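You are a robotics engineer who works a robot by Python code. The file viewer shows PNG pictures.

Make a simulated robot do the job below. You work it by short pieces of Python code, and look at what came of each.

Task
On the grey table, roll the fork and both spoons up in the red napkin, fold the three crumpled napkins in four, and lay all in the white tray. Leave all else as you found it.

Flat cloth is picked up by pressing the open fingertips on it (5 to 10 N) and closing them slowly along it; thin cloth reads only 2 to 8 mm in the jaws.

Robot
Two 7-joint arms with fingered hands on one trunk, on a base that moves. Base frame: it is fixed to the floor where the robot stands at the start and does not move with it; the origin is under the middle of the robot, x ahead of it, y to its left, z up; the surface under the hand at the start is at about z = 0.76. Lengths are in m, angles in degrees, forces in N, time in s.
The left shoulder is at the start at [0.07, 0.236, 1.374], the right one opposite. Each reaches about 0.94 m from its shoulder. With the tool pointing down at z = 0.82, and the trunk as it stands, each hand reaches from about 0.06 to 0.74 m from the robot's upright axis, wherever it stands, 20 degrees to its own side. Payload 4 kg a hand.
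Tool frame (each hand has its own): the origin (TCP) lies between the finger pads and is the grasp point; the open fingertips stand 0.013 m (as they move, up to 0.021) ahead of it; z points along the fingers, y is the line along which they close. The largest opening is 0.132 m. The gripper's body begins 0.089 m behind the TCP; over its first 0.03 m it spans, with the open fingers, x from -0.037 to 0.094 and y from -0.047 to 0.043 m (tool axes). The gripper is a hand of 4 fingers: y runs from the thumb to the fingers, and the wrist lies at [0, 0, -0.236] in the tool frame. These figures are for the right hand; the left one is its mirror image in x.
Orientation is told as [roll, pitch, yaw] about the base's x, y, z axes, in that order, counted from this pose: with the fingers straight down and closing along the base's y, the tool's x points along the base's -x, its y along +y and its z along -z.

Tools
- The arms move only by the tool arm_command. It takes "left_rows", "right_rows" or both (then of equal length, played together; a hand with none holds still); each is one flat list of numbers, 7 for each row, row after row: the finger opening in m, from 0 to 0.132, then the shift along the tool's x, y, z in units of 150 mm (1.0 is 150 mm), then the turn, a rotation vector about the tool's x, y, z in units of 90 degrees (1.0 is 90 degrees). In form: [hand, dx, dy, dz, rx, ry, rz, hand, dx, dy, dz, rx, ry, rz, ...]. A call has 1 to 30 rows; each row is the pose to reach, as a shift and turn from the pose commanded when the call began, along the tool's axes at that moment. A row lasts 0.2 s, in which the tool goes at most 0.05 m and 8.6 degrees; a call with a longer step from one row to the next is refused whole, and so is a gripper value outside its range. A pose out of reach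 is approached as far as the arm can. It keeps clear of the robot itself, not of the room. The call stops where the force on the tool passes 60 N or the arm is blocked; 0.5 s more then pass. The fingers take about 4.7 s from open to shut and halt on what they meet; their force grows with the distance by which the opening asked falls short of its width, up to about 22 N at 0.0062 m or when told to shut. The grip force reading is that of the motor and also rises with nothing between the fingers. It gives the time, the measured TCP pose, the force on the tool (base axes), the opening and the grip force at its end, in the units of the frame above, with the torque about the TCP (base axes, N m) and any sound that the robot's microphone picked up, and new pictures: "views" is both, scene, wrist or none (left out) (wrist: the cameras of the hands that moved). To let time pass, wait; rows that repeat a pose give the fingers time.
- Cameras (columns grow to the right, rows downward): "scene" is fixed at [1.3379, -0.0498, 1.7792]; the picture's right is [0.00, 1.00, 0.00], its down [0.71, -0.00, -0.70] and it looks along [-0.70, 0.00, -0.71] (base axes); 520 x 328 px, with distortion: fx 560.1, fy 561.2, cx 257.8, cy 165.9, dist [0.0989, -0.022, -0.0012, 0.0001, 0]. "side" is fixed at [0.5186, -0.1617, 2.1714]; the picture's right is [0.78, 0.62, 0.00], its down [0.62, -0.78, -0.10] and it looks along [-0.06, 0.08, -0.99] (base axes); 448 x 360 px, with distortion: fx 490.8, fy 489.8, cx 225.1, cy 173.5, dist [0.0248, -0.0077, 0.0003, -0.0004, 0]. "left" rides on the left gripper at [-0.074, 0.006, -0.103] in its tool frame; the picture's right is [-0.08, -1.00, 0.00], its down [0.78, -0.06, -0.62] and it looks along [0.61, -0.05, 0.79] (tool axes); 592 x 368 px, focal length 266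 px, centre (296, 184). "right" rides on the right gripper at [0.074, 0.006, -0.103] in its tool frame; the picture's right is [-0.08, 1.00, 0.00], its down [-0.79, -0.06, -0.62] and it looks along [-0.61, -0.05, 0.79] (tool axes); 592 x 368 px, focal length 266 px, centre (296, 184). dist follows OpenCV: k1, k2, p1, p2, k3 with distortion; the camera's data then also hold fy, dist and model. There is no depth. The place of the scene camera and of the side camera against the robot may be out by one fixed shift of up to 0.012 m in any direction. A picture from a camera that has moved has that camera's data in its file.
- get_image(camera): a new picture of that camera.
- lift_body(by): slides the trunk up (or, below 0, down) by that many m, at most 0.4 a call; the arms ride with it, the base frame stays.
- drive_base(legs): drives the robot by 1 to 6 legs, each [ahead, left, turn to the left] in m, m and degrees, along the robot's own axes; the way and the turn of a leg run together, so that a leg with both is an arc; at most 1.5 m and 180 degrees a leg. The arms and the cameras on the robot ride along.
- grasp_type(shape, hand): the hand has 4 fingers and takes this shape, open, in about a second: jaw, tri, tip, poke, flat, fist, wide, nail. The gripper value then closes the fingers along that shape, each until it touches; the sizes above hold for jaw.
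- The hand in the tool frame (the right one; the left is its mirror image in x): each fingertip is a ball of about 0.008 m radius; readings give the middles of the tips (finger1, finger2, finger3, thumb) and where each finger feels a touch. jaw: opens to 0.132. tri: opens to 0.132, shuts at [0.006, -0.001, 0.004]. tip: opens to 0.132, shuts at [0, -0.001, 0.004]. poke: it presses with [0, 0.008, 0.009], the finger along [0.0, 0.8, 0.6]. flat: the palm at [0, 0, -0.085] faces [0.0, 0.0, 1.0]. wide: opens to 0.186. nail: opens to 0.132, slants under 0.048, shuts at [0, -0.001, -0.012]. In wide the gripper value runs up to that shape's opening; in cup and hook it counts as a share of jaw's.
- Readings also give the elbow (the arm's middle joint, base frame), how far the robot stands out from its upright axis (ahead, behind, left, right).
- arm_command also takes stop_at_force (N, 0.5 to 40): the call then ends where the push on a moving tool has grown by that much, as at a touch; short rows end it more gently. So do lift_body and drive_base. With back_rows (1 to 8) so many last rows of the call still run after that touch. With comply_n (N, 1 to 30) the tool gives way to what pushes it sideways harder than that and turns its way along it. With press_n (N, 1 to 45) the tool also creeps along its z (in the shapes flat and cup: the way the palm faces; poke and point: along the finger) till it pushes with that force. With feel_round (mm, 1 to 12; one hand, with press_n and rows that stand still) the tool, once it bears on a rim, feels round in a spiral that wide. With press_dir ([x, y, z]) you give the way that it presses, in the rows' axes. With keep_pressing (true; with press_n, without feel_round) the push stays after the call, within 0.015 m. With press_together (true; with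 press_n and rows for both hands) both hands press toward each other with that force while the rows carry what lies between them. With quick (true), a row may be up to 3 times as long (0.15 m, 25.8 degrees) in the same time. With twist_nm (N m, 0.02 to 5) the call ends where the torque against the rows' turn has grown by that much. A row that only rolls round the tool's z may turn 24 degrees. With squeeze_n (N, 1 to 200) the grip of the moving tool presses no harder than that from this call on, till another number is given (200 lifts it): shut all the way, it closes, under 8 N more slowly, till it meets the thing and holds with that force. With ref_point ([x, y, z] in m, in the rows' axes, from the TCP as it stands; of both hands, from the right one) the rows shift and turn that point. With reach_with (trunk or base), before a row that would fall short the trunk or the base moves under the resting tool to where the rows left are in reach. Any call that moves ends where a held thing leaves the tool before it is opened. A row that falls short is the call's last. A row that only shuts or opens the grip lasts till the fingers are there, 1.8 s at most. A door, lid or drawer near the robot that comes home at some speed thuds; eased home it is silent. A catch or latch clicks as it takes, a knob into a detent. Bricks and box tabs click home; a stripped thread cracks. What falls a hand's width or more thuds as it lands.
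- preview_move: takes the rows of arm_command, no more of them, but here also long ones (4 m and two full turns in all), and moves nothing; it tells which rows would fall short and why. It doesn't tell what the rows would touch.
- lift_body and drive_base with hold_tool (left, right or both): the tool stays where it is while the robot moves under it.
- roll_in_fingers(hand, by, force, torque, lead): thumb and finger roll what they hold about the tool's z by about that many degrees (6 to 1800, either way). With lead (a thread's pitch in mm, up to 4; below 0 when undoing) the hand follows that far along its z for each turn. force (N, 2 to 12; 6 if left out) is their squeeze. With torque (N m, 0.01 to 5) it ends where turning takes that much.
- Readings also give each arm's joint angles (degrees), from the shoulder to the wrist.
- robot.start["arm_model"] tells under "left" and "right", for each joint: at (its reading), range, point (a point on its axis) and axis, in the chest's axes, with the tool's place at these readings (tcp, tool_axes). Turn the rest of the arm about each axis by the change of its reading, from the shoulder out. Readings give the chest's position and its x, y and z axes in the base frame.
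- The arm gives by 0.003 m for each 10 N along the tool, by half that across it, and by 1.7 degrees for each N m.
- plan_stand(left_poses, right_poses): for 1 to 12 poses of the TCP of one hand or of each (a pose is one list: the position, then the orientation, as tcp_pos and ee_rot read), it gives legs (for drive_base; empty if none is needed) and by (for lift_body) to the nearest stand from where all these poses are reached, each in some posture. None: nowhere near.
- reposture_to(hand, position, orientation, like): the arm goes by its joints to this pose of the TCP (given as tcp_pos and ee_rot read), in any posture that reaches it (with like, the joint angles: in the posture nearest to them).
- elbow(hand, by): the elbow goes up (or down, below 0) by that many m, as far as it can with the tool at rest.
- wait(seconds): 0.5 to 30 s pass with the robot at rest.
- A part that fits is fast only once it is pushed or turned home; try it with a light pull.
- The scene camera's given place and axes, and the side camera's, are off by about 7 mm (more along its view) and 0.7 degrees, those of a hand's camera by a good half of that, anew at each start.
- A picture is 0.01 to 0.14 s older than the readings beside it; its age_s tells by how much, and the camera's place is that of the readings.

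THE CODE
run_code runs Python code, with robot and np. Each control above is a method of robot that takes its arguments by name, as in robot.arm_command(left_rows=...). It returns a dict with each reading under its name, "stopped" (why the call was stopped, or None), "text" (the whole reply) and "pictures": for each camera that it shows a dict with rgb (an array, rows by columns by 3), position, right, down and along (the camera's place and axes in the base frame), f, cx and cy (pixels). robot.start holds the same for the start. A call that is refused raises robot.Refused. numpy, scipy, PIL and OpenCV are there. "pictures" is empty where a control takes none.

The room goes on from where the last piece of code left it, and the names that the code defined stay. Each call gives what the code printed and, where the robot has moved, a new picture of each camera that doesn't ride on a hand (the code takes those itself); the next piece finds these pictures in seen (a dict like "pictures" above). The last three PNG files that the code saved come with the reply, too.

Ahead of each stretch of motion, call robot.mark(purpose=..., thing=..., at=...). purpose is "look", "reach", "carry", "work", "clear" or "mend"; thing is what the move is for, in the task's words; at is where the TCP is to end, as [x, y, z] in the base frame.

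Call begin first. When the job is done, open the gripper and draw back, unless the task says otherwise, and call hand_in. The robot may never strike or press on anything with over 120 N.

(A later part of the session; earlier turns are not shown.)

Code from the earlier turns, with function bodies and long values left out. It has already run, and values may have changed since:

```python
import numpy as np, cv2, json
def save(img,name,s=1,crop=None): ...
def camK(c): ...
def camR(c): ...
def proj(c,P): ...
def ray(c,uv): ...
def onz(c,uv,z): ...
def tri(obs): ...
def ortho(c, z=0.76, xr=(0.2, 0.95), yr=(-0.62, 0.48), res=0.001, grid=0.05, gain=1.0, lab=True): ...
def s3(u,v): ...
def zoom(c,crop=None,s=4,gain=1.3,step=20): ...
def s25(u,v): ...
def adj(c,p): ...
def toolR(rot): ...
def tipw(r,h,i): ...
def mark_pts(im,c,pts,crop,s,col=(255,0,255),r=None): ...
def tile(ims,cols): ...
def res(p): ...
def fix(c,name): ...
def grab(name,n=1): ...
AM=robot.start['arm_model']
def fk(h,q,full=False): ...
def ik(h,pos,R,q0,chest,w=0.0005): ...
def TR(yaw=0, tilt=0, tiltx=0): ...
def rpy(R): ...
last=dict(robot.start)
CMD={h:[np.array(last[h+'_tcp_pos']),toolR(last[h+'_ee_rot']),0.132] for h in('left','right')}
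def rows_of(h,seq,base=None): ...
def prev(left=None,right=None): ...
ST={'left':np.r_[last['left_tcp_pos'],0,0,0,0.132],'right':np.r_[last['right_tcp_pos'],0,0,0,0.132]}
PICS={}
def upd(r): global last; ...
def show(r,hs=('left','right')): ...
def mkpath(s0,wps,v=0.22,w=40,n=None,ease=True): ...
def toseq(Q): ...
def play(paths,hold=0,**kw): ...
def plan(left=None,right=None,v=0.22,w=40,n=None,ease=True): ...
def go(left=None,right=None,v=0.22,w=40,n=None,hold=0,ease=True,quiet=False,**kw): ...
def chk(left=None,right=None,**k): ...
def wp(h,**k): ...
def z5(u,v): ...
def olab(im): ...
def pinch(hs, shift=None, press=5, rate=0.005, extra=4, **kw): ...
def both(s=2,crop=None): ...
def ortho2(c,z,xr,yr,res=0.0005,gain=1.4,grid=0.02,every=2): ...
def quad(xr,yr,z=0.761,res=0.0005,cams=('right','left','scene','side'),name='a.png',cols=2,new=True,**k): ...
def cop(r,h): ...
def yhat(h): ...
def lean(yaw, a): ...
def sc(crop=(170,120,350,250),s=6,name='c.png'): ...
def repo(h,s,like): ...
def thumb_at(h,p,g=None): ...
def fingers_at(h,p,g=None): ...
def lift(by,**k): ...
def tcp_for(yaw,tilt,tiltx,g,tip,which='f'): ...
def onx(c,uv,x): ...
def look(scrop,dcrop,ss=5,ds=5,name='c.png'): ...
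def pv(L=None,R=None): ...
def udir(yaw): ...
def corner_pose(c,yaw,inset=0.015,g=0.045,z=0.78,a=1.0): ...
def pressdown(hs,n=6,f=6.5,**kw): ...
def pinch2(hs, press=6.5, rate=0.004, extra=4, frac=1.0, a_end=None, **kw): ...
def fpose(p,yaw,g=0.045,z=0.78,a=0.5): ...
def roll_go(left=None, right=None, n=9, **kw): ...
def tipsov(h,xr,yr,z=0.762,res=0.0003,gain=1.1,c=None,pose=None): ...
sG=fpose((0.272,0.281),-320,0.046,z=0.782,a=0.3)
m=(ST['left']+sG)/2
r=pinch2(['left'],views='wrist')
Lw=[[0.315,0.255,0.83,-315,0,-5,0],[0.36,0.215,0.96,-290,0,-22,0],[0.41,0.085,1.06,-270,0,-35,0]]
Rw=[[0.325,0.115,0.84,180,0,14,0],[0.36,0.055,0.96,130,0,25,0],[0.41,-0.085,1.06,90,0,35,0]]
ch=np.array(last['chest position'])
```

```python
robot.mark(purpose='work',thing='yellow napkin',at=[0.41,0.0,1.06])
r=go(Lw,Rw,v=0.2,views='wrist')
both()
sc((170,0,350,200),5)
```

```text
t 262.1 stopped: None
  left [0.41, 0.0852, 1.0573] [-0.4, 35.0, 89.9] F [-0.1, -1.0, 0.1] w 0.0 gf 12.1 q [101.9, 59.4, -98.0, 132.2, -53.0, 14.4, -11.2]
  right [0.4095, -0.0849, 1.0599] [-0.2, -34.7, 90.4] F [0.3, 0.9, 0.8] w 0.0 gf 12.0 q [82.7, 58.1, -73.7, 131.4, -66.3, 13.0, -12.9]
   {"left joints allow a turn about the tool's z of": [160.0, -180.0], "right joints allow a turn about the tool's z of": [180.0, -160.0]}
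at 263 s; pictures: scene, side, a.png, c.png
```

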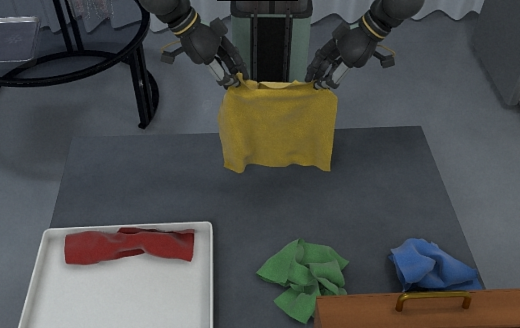

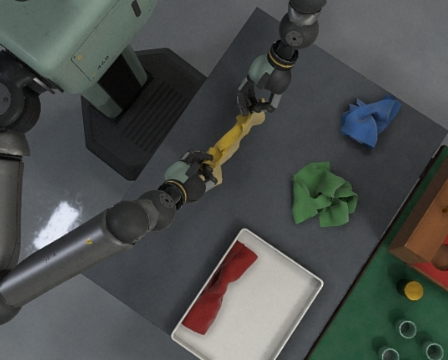

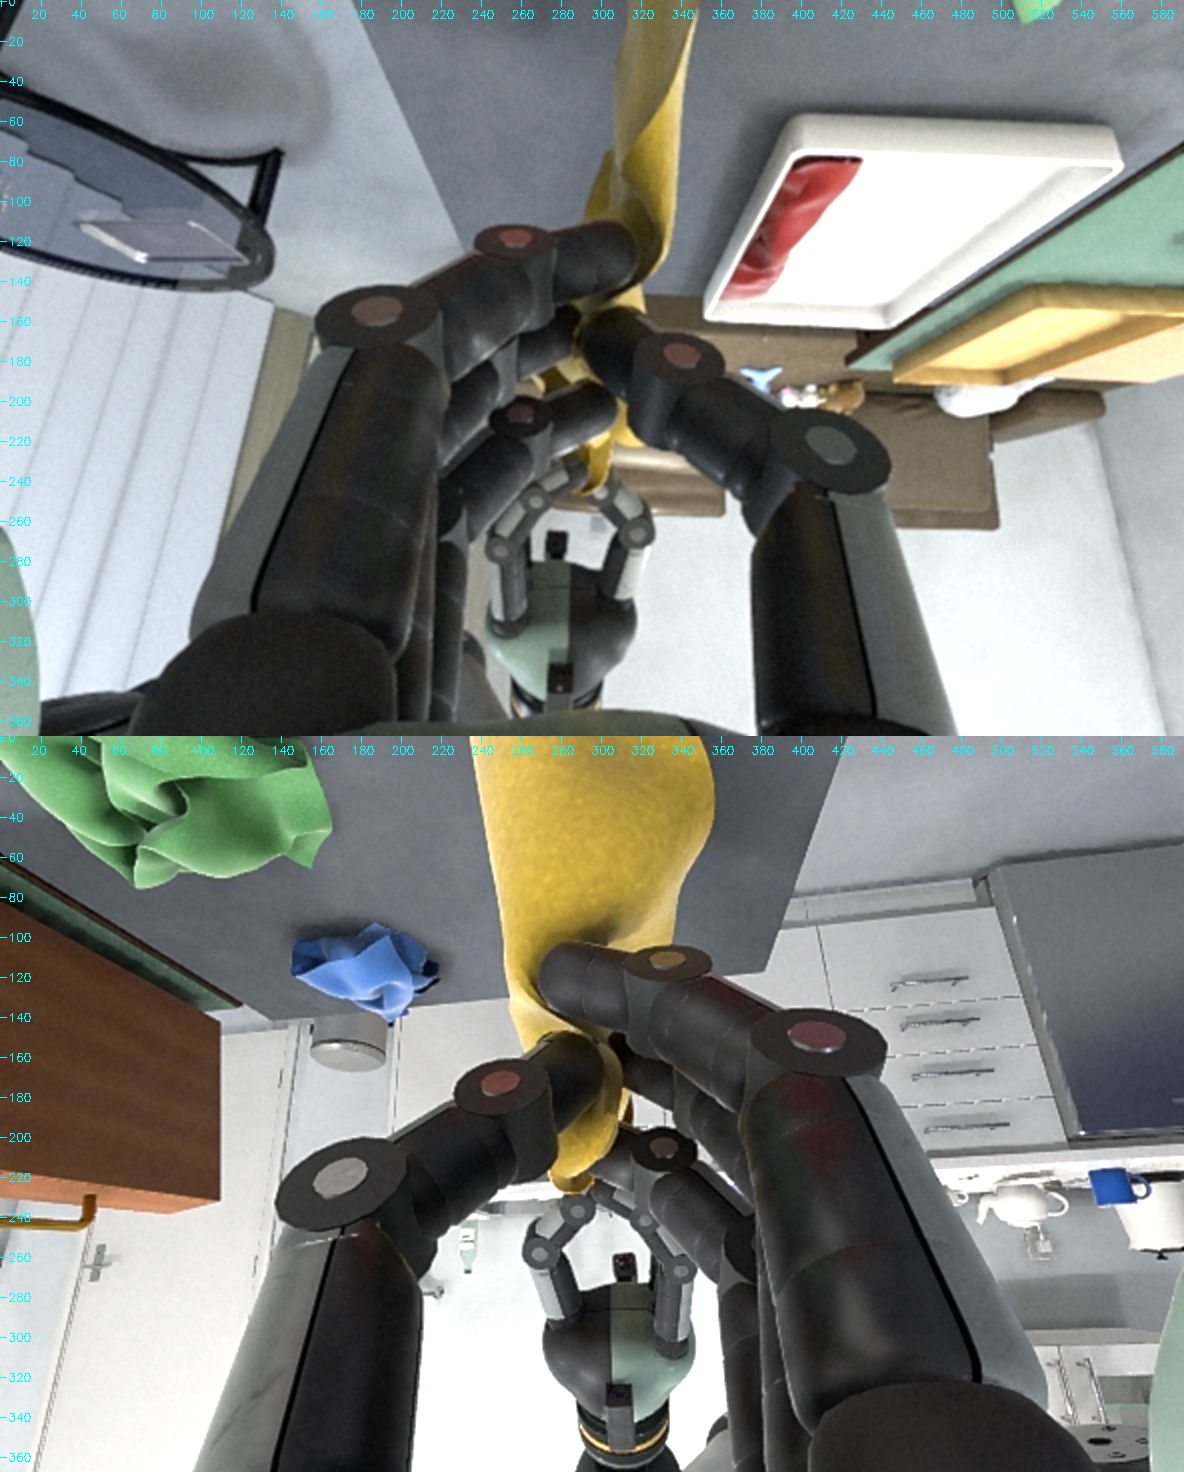

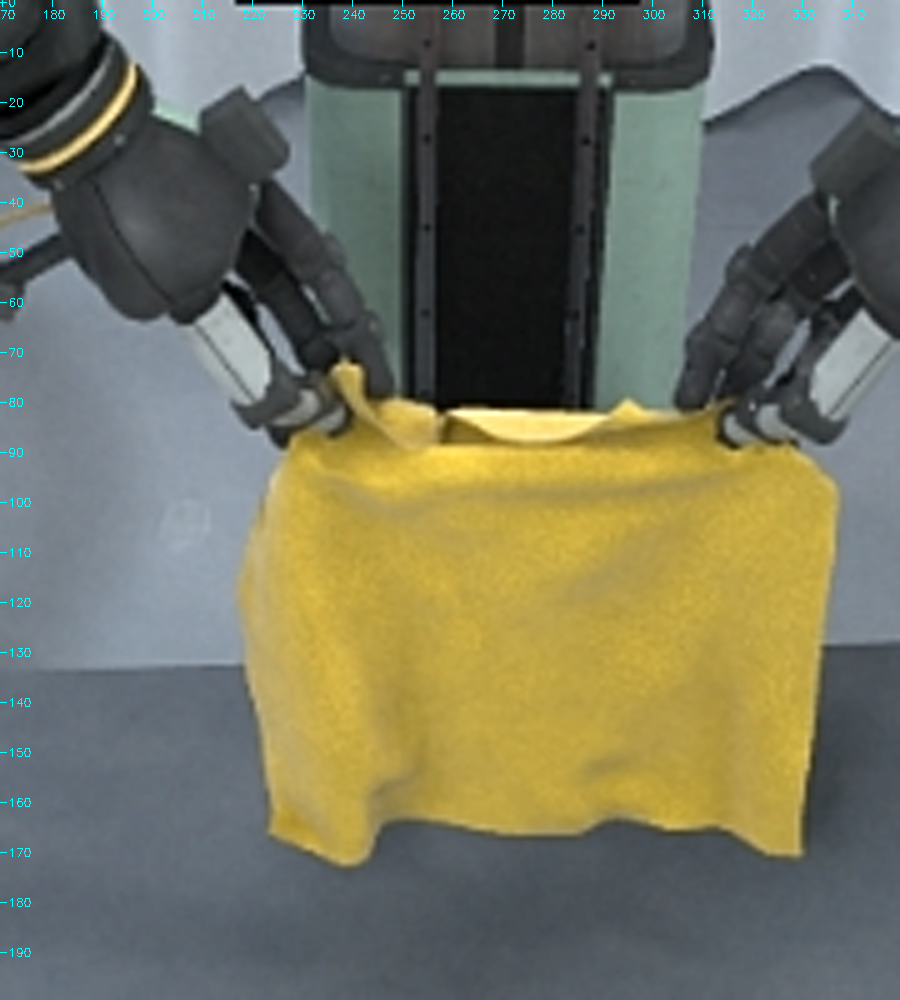

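```python
c=PICS['scene']; PICS['side']=grab('side',4)
print(onx(c,[(223.5,166),(239,172.5),(330,170.5),(275,166.5),(217.5,117),(337,98),(275,83),(275,89)],0.41))
save(zoom(PICS['side'],(185,90,285,200),9,1.4,10),'a.png')
```

```text
[[ 0.41       -0.120118    0.80677463]
 [ 0.41       -0.08332284  0.78468886]
 [ 0.41        0.13607212  0.79475804]
 [ 0.41        0.00322364  0.80677965]
 [ 0.41       -0.12804793  0.96091641]
 [ 0.41        0.127702    1.01701768]
 [ 0.41       -0.00496687  1.05514475]
 [ 0.41       -0.00444861  1.03958924]]
at 263 s; pictures: a.png
```

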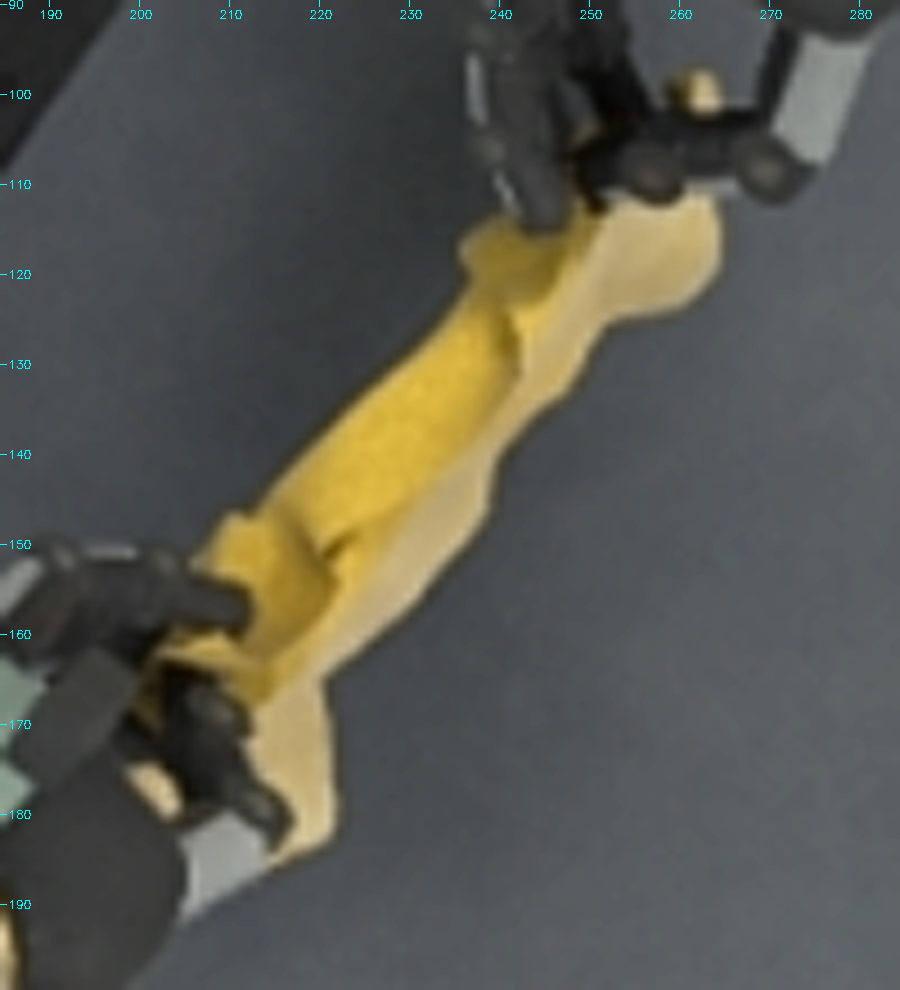

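```python
def pair(x,yc,z,d,lean_=35,dyaw=0,tilt=0,g=0):
    # dyaw>0 turns the fingers outward (toward the corners)
    return [x,yc+d/2,z,-270-dyaw,tilt,-lean_,g],[x,yc-d/2,z,90+dyaw,tilt,lean_,g]
def gop(W,**k):
    return go([w[0] for w in W],[w[1] for w in W],**k)
def chkp(W,**k): return chk([w[0] for w in W],[w[1] for w in W],**k)
W=[pair(0.368,0.025,1.035,0.178),pair(0.39,0.03,1.0,0.18),pair(0.46,0.03,0.94,0.18),pair(0.555,0.03,0.88,0.18)]
chkp(W)
robot.mark(purpose='work',thing='yellow napkin',at=[0.555,0.03,0.88])
r=gop(W,v=0.14,views='wrist')
both()
look((200,100,350,240),(170,70,320,220))
```

```text
9 rows: ['every row is in reach']
t 266.1 stopped: None
  left [0.5545, 0.1203, 0.8794] [0.4, 35.1, 90.3] F [0.0, -1.4, 0.3] w 0.0 gf 11.5 q [84.2, 44.7, -107.5, 91.5, -42.4, 19.1, -40.0]
  right [0.555, -0.0589, 0.88] [-0.1, -35.2, 89.9] F [0.2, 1.4, 0.8] w 0.0 gf 11.9 q [70.4, 38.8, -85.8, 89.3, -55.3, 8.7, -42.7]
   {"left joints allow a turn about the tool's z of": [150.0, -230.0], "right joints allow a turn about the tool's z of": [230.0, -160.0]}
at 267 s; pictures: scene, side, a.png, c.png
```

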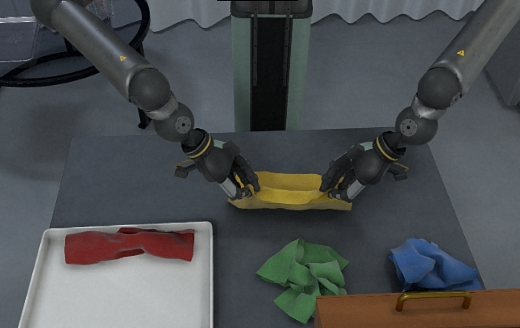

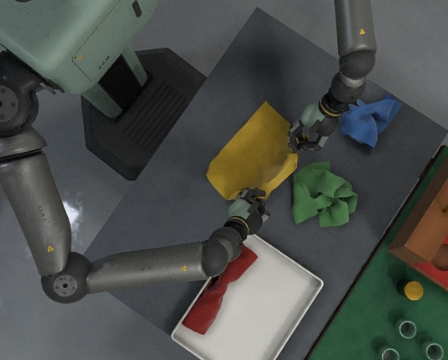

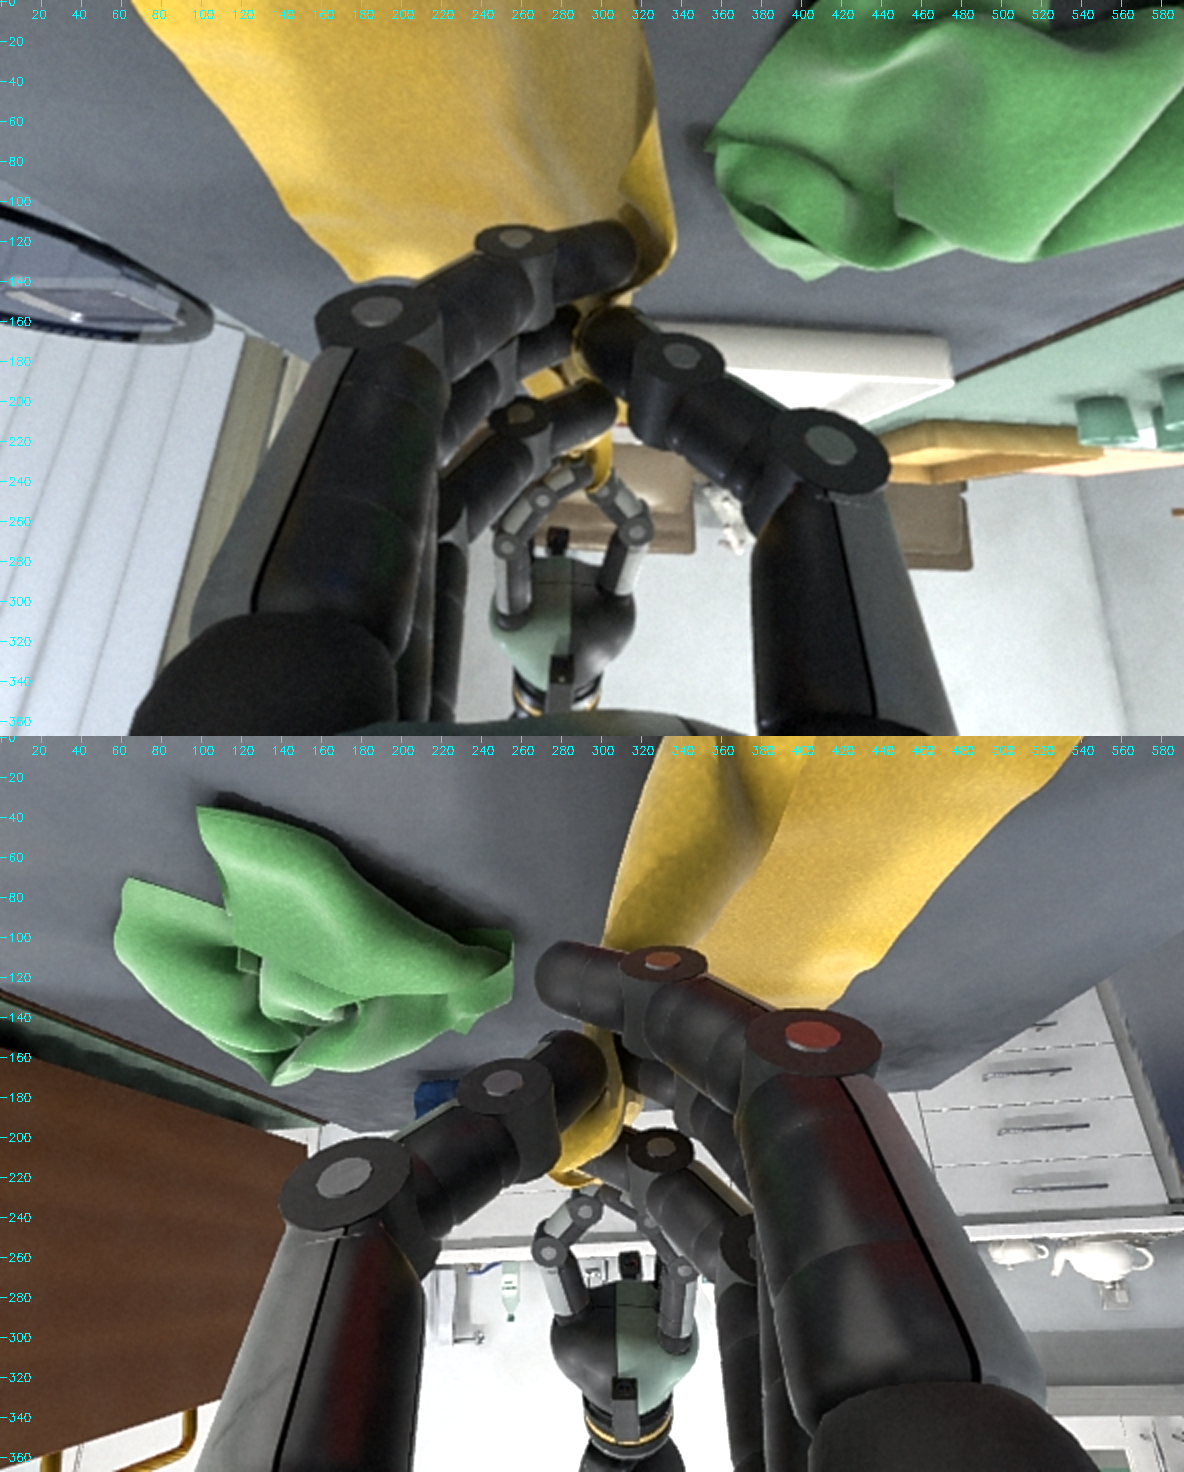

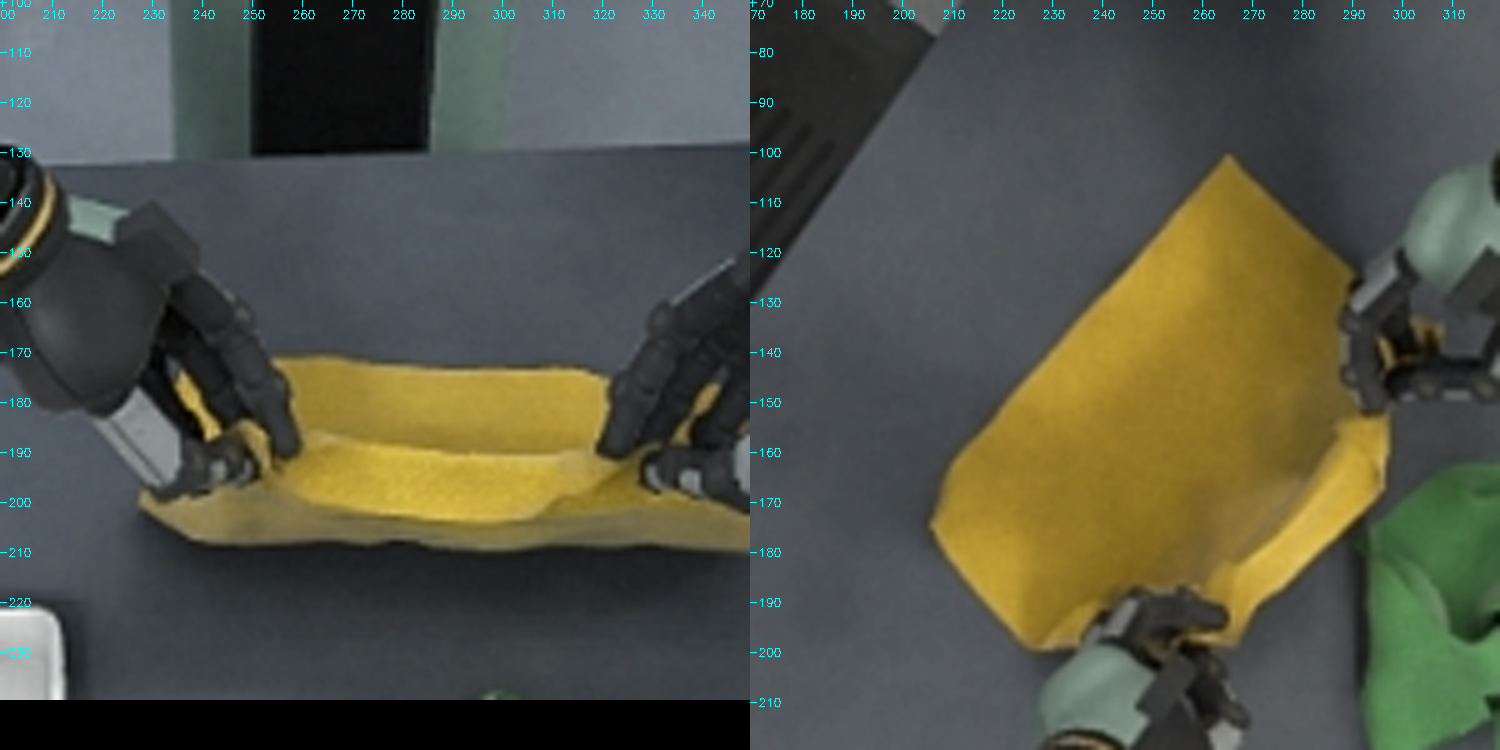

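```python
quad((0.32,0.62),(-0.16,0.22),0.761,0.0006,name='a.png',gain=1.3)
print(onz(PICS['side'],[(265,100.5),(210,163),(205.5,174),(226,199),(290,124)],0.761))
```

```text
[[ 0.39711717  0.18960217  0.761     ]
 [ 0.3836712  -0.05401124  0.761     ]
 [ 0.39312001 -0.08712877  0.761     ]
 [ 0.4839451  -0.10784907  0.761     ]
 [ 0.49686738  0.17877688  0.761     ]]
at 267 s; pictures: a.png
```

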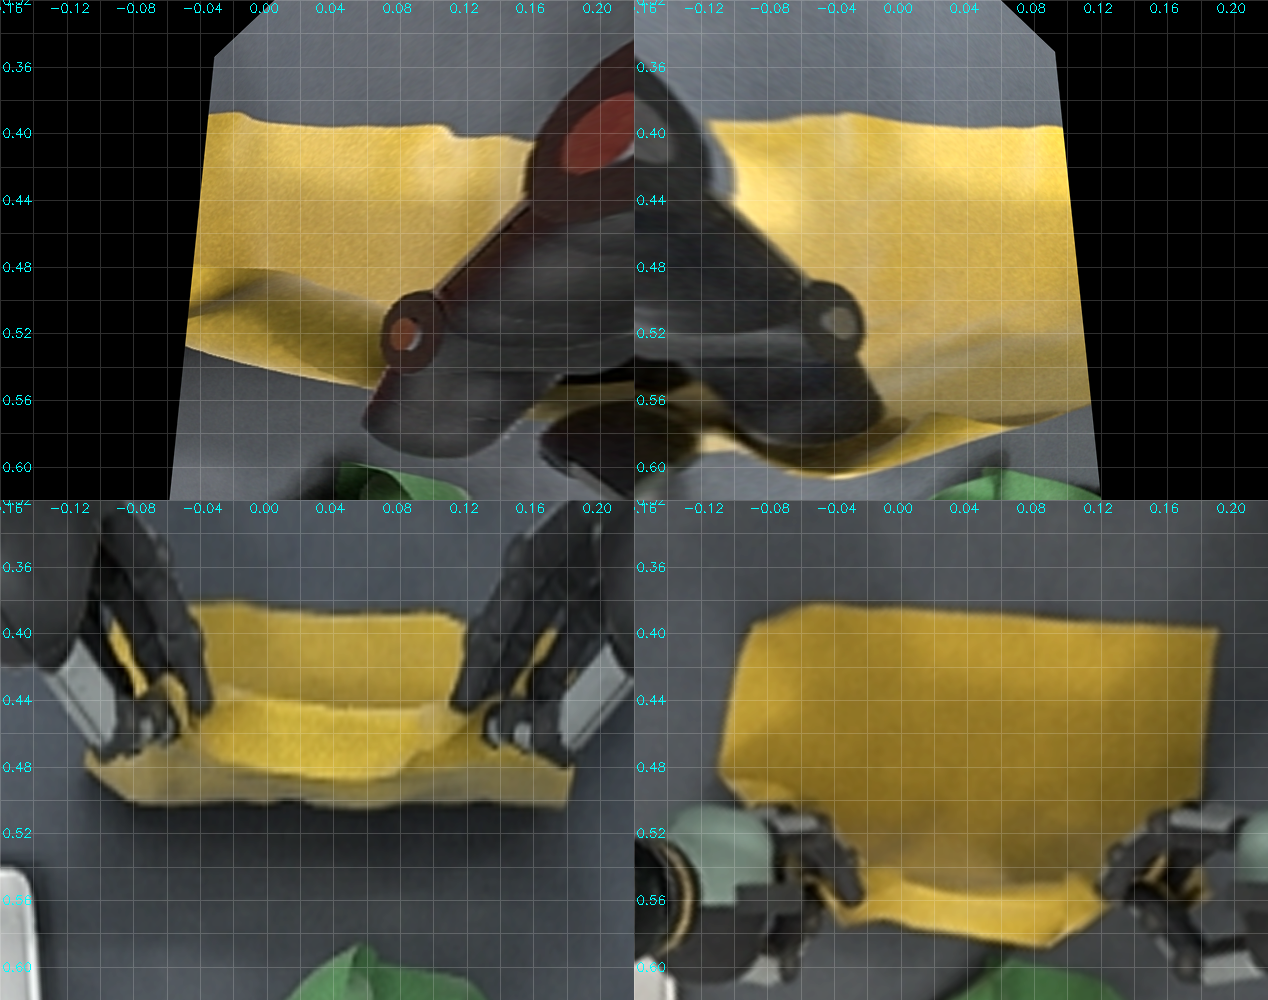

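```python
W=[pair(0.563,0.038,0.85,0.18,33),pair(0.535,0.042,0.838,0.18,24,14),pair(0.485,0.043,0.818,0.18,10,33),pair(0.445,0.043,0.792,0.18,0,45)]
W=[(list(a),list(b)) for a,b in W]
for i,k in enumerate((0.3,0.6,1,1)):
    W[i][0][0]+=0.005*k; W[i][1][0]-=0.005*k
chkp(W)
robot.mark(purpose='work',thing='yellow napkin',at=[0.445,0.043,0.79])
r=gop(W,v=0.10,w=30,views='wrist')
both()
quad((0.32,0.62),(-0.16,0.22),0.763,0.0006,name='b.png',gain=1.3)
```

```text
10 rows: ['every row is in reach']
t 269.5 stopped: None
  left [0.4499, 0.1318, 0.7926] [-0.3, -0.1, 44.7] F [-0.4, -6.5, 0.4] w 0.0 gf 11.8 q [89.6, 25.2, -124.4, 104.4, -56.1, -9.0, -58.5]
  right [0.4401, -0.0449, 0.7931] [-0.3, -0.1, 134.9] F [0.6, 6.2, 0.6] w 0.0 gf 12.1 q [76.0, 17.6, -105.1, 97.2, -72.0, -15.9, -56.0]
   {"left joints allow a turn about the tool's z of": [120.0, -240.0], "right joints allow a turn about the tool's z of": [230.0, -130.0]}
at 270 s; pictures: scene, side, a.png, b.png
```

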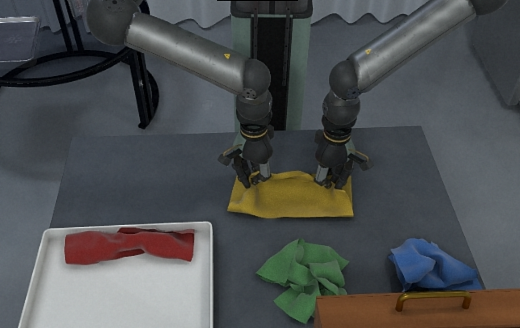

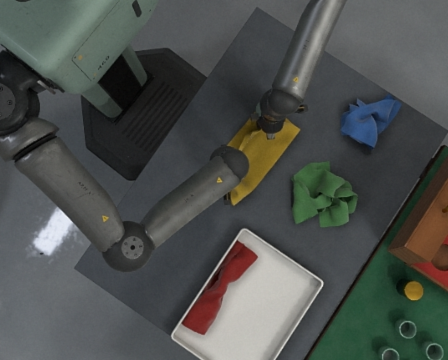

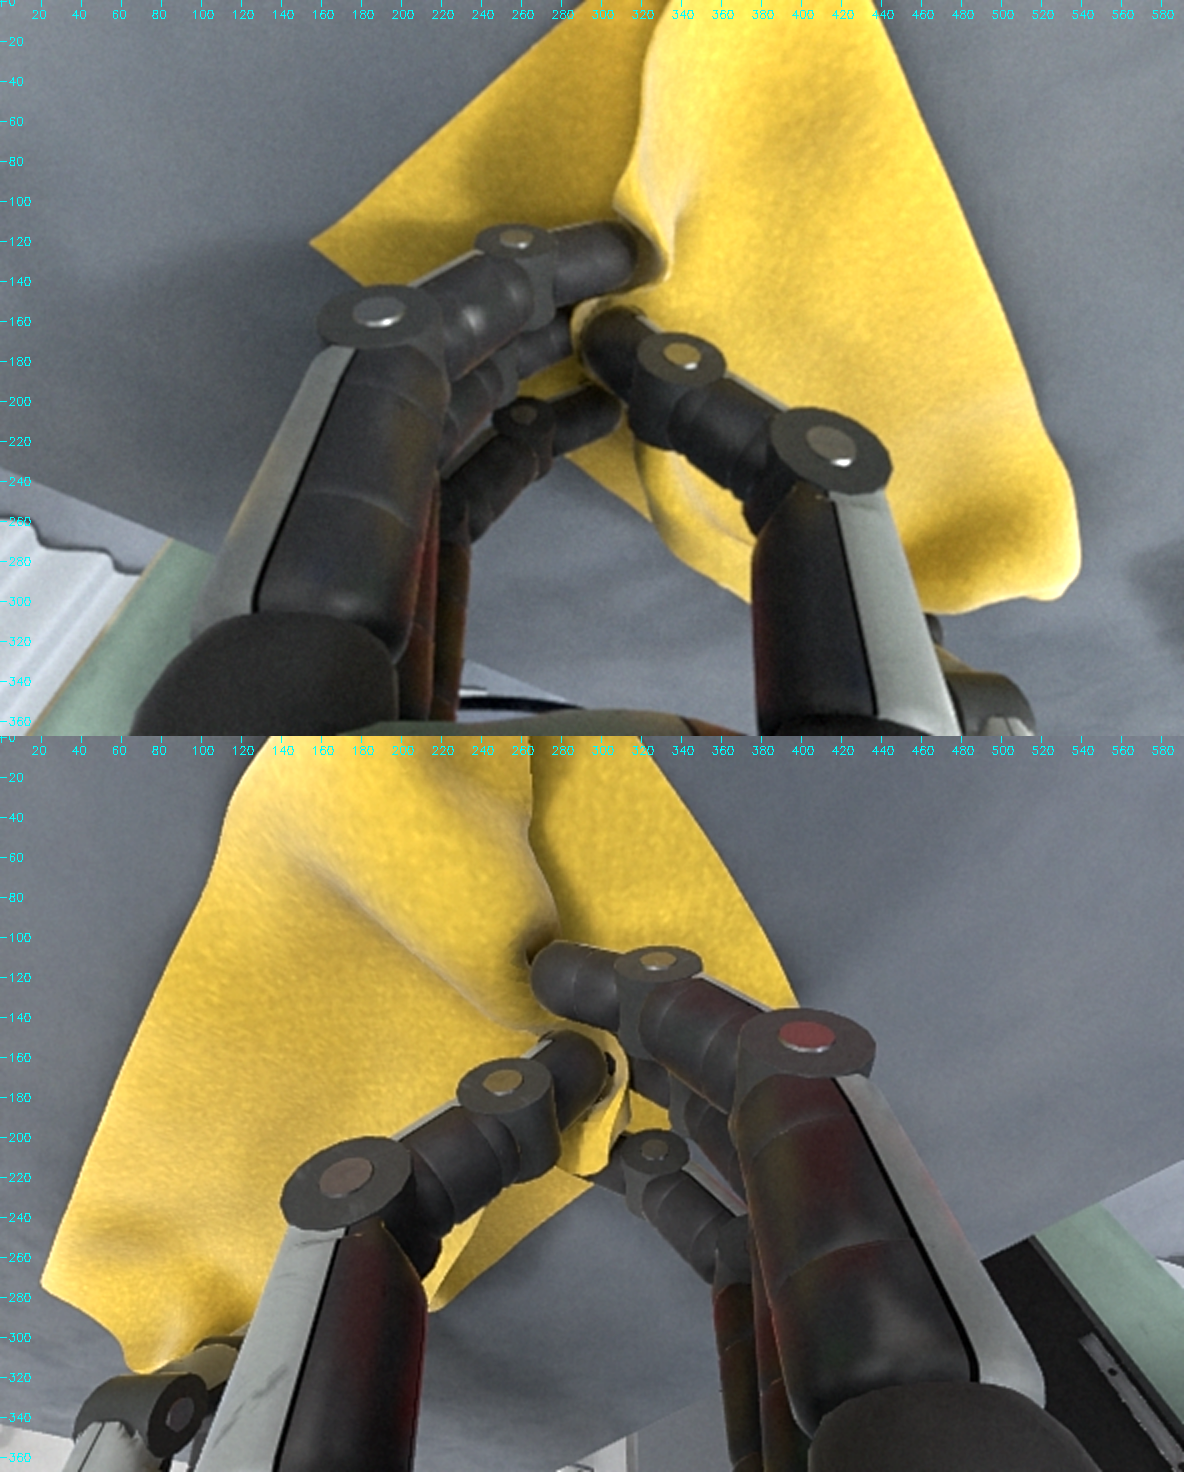

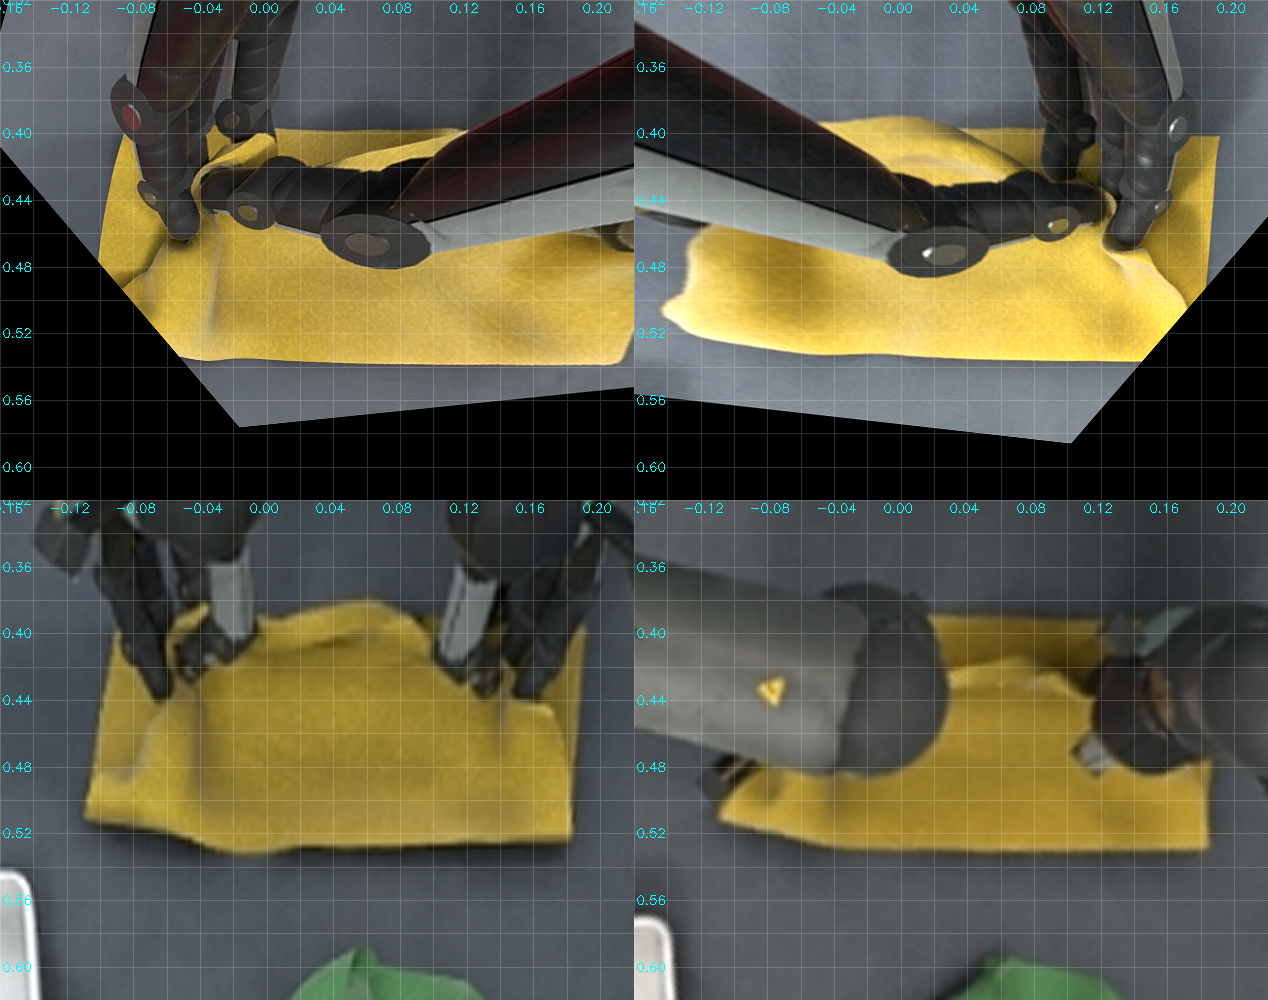

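```python
r=go([wp('left',dy=-0.004,dx=-0.002,z=0.780)],[wp('right',dy=0.004,dx=-0.001,z=0.778)],v=0.06,quiet=True); show(r)
def unpinch(hs,g=0.045,press=3,rate=0.005,pre=3,**kw):
    n=int(np.ceil(g/rate)); ps={}
    for h in hs:
        Q=np.tile(ST[h],(pre+n+1,1)); Q[:,:3]=CMD[h][0]
        u=np.clip((np.arange(1,pre+n+2)-pre)/n,0,1)
        Q[:,6]=g*u
        Q[:,:2]+=u[:,None]*(udir(ST[h][3])*g/2)
        ps[h]=Q
    if press: kw['press_n']=press
    r=play(ps,**kw); show(r,hs); return r
r=unpinch(['left','right'],views='wrist')
both()
quad((0.32,0.62),(-0.16,0.22),0.763,0.0006,name='b.png',gain=1.3)
```

```text
t 270.7 stopped: None
  left [0.4483, 0.1303, 0.7803] [0.4, -0.2, 45.0] F [-0.3, -3.3, 0.3] w 0.0 gf 12.0 q [88.7, 23.6, -125.8, 102.8, -55.0, -8.8, -58.2]
  right [0.4391, -0.0442, 0.7784] [0.0, 0.4, 135.2] F [0.2, 3.6, 0.9] w 0.0 gf 12.1 q [75.4, 16.4, -107.0, 95.4, -70.3, -16.5, -56.8]
   {"left joints allow a turn about the tool's z of": [120.0, -240.0], "right joints allow a turn about the tool's z of": [230.0, -130.0]}
t 273.8 stopped: None
  left [0.4324, 0.1467, 0.7795] [0.1, 0.2, 45.0] F [0.0, -0.4, 0.6] w 0.0442 gf 0.1 q [88.8, 27.1, -126.7, 106.6, -54.1, -11.0, -58.7]
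  right [0.4227, -0.0611, 0.777] [0.1, -0.4, 134.6] F [0.1, 0.6, 0.6] w 0.0435 gf 0.1 q [74.9, 19.8, -107.3, 99.8, -69.9, -17.6, -55.7]
   {"left joints allow a turn about the tool's z of": [120.0, -240.0], "right joints allow a turn about the tool's z of": [230.0, -130.0]}
at 274 s; pictures: scene, side, a.png, b.png
```

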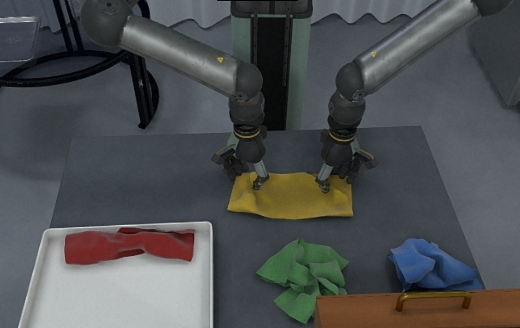

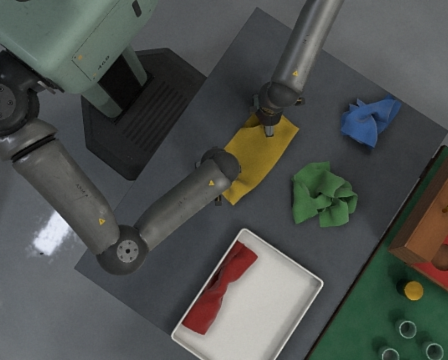

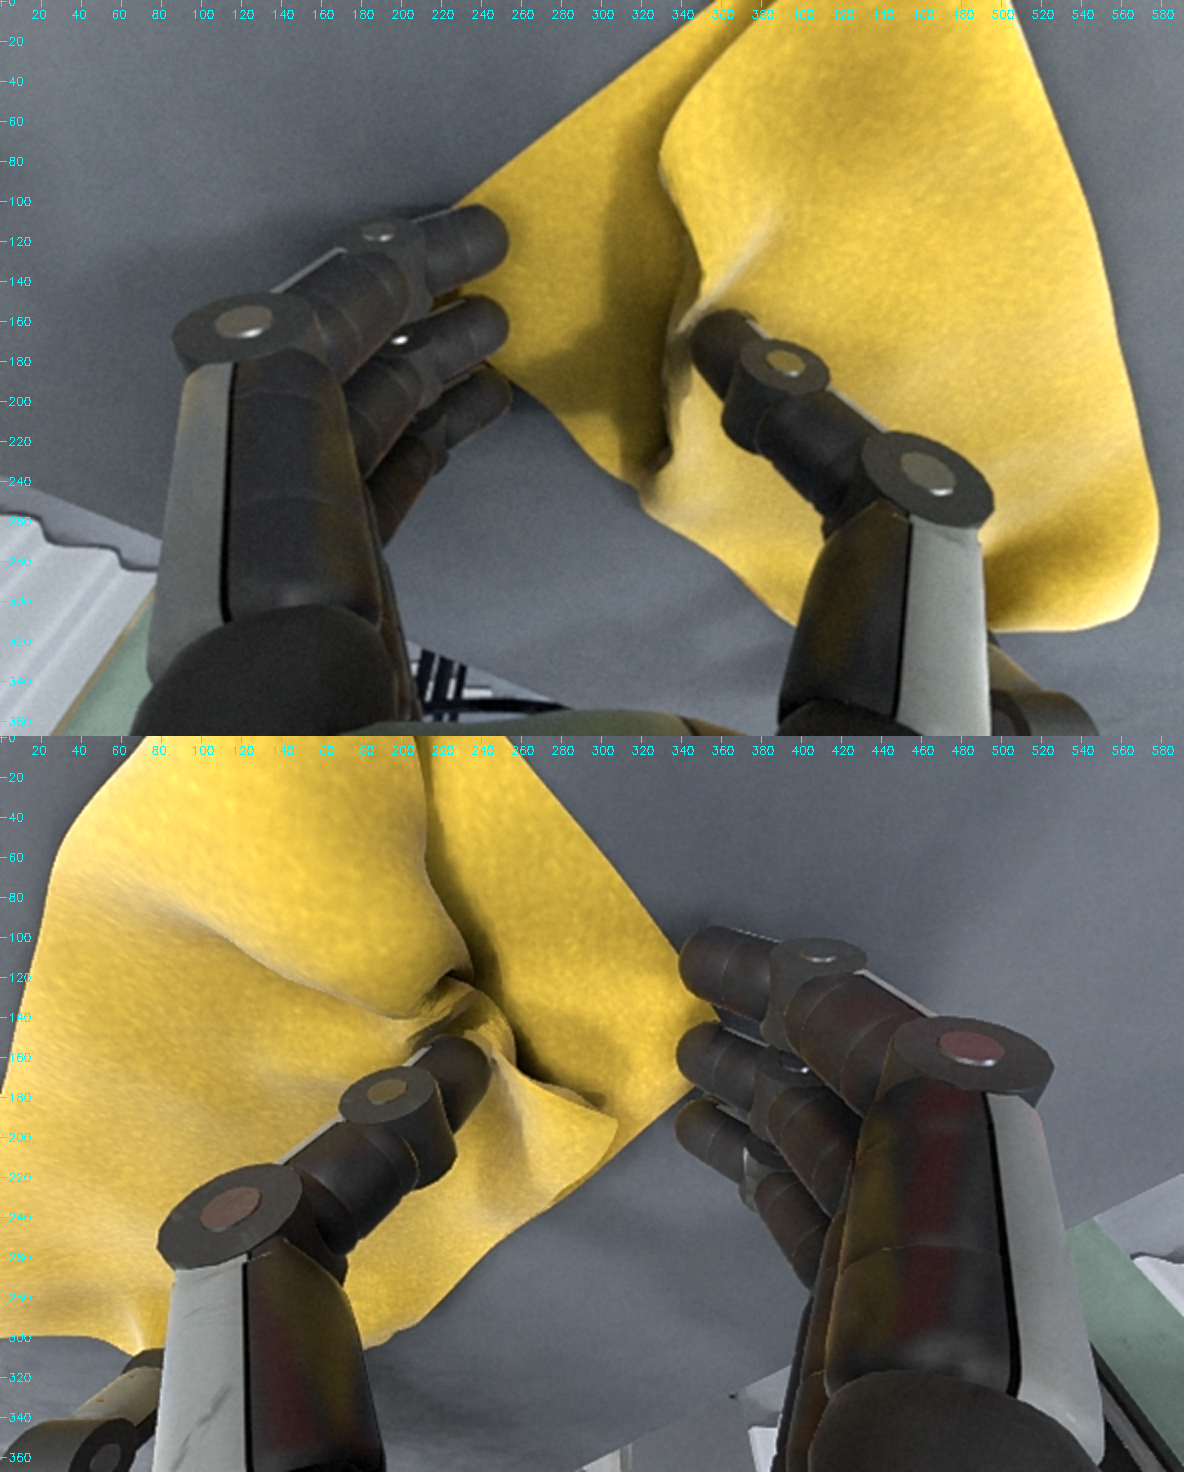

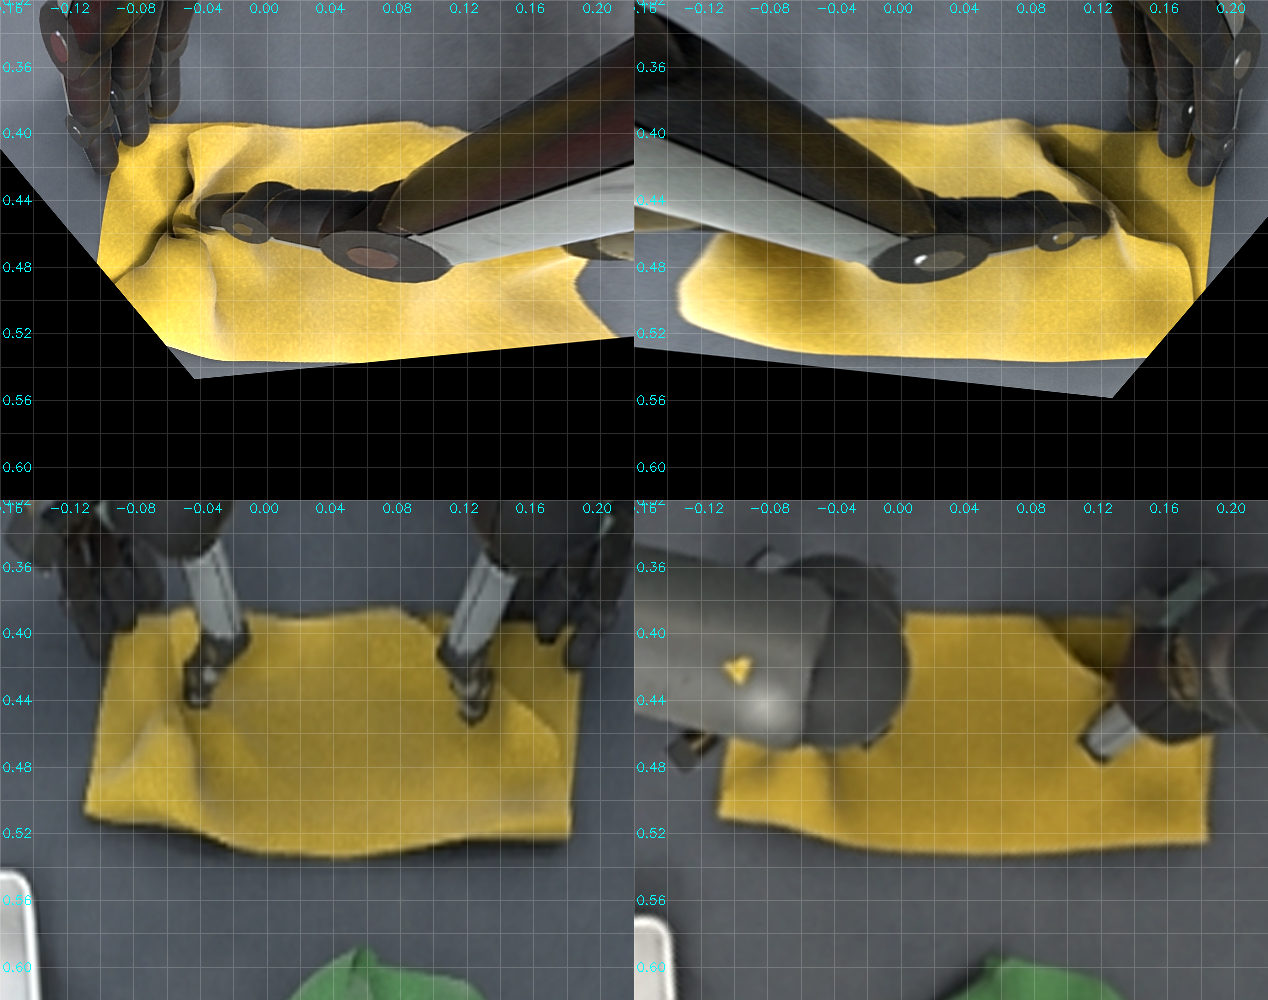

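```python
robot.mark(purpose='reach',thing='yellow napkin',at=[0.467,0.044,0.78])
Lw=[wp('left',dz=0.035,g=0.05),[0.405,0.11,0.835,-245,0,0,0.05],[0.411,0.049,0.825,-183,0,0,0.05]]
Rw=[wp('right',dz=0.035,g=0.05),[0.49,-0.01,0.835,155,0,0,0.05],[0.521,0.040,0.825,177,0,0,0.05]]
chk(Lw,Rw)
r=go(Lw,Rw,w=70,quick=True,views='wrist')
both()
quad((0.32,0.62),(-0.16,0.22),0.763,0.0006,name='b.png',gain=1.2)
```

```text
20 rows: ['every row is in reach']
t 277.6 stopped: None
  left [0.4096, 0.0524, 0.826] [0.3, 0.1, 174.3] F [-0.1, 0.0, 0.2] w 0.0486 gf 0.0 q [91.1, 14.8, -120.5, 109.0, -60.6, -8.7, 86.1]
  right [0.521, 0.0409, 0.825] [0.3, -0.4, 177.3] F [0.0, 0.5, 0.3] w 0.049 gf 0.2 q [85.8, -1.8, -113.6, 72.3, -66.6, 3.0, -101.7]
   {'left hand out of reach, approached as far as the arm can': 'row 13 (row 13: the arm would meet the other arm; short by 0.003 m and 3.0 degrees)', "left joints allow a turn about the tool's z of": [270.0, 0.0], "right joints allow a turn about the tool's z of": [280.0, 0.0]}
at 278 s; pictures: scene, side, a.png, b.png
```

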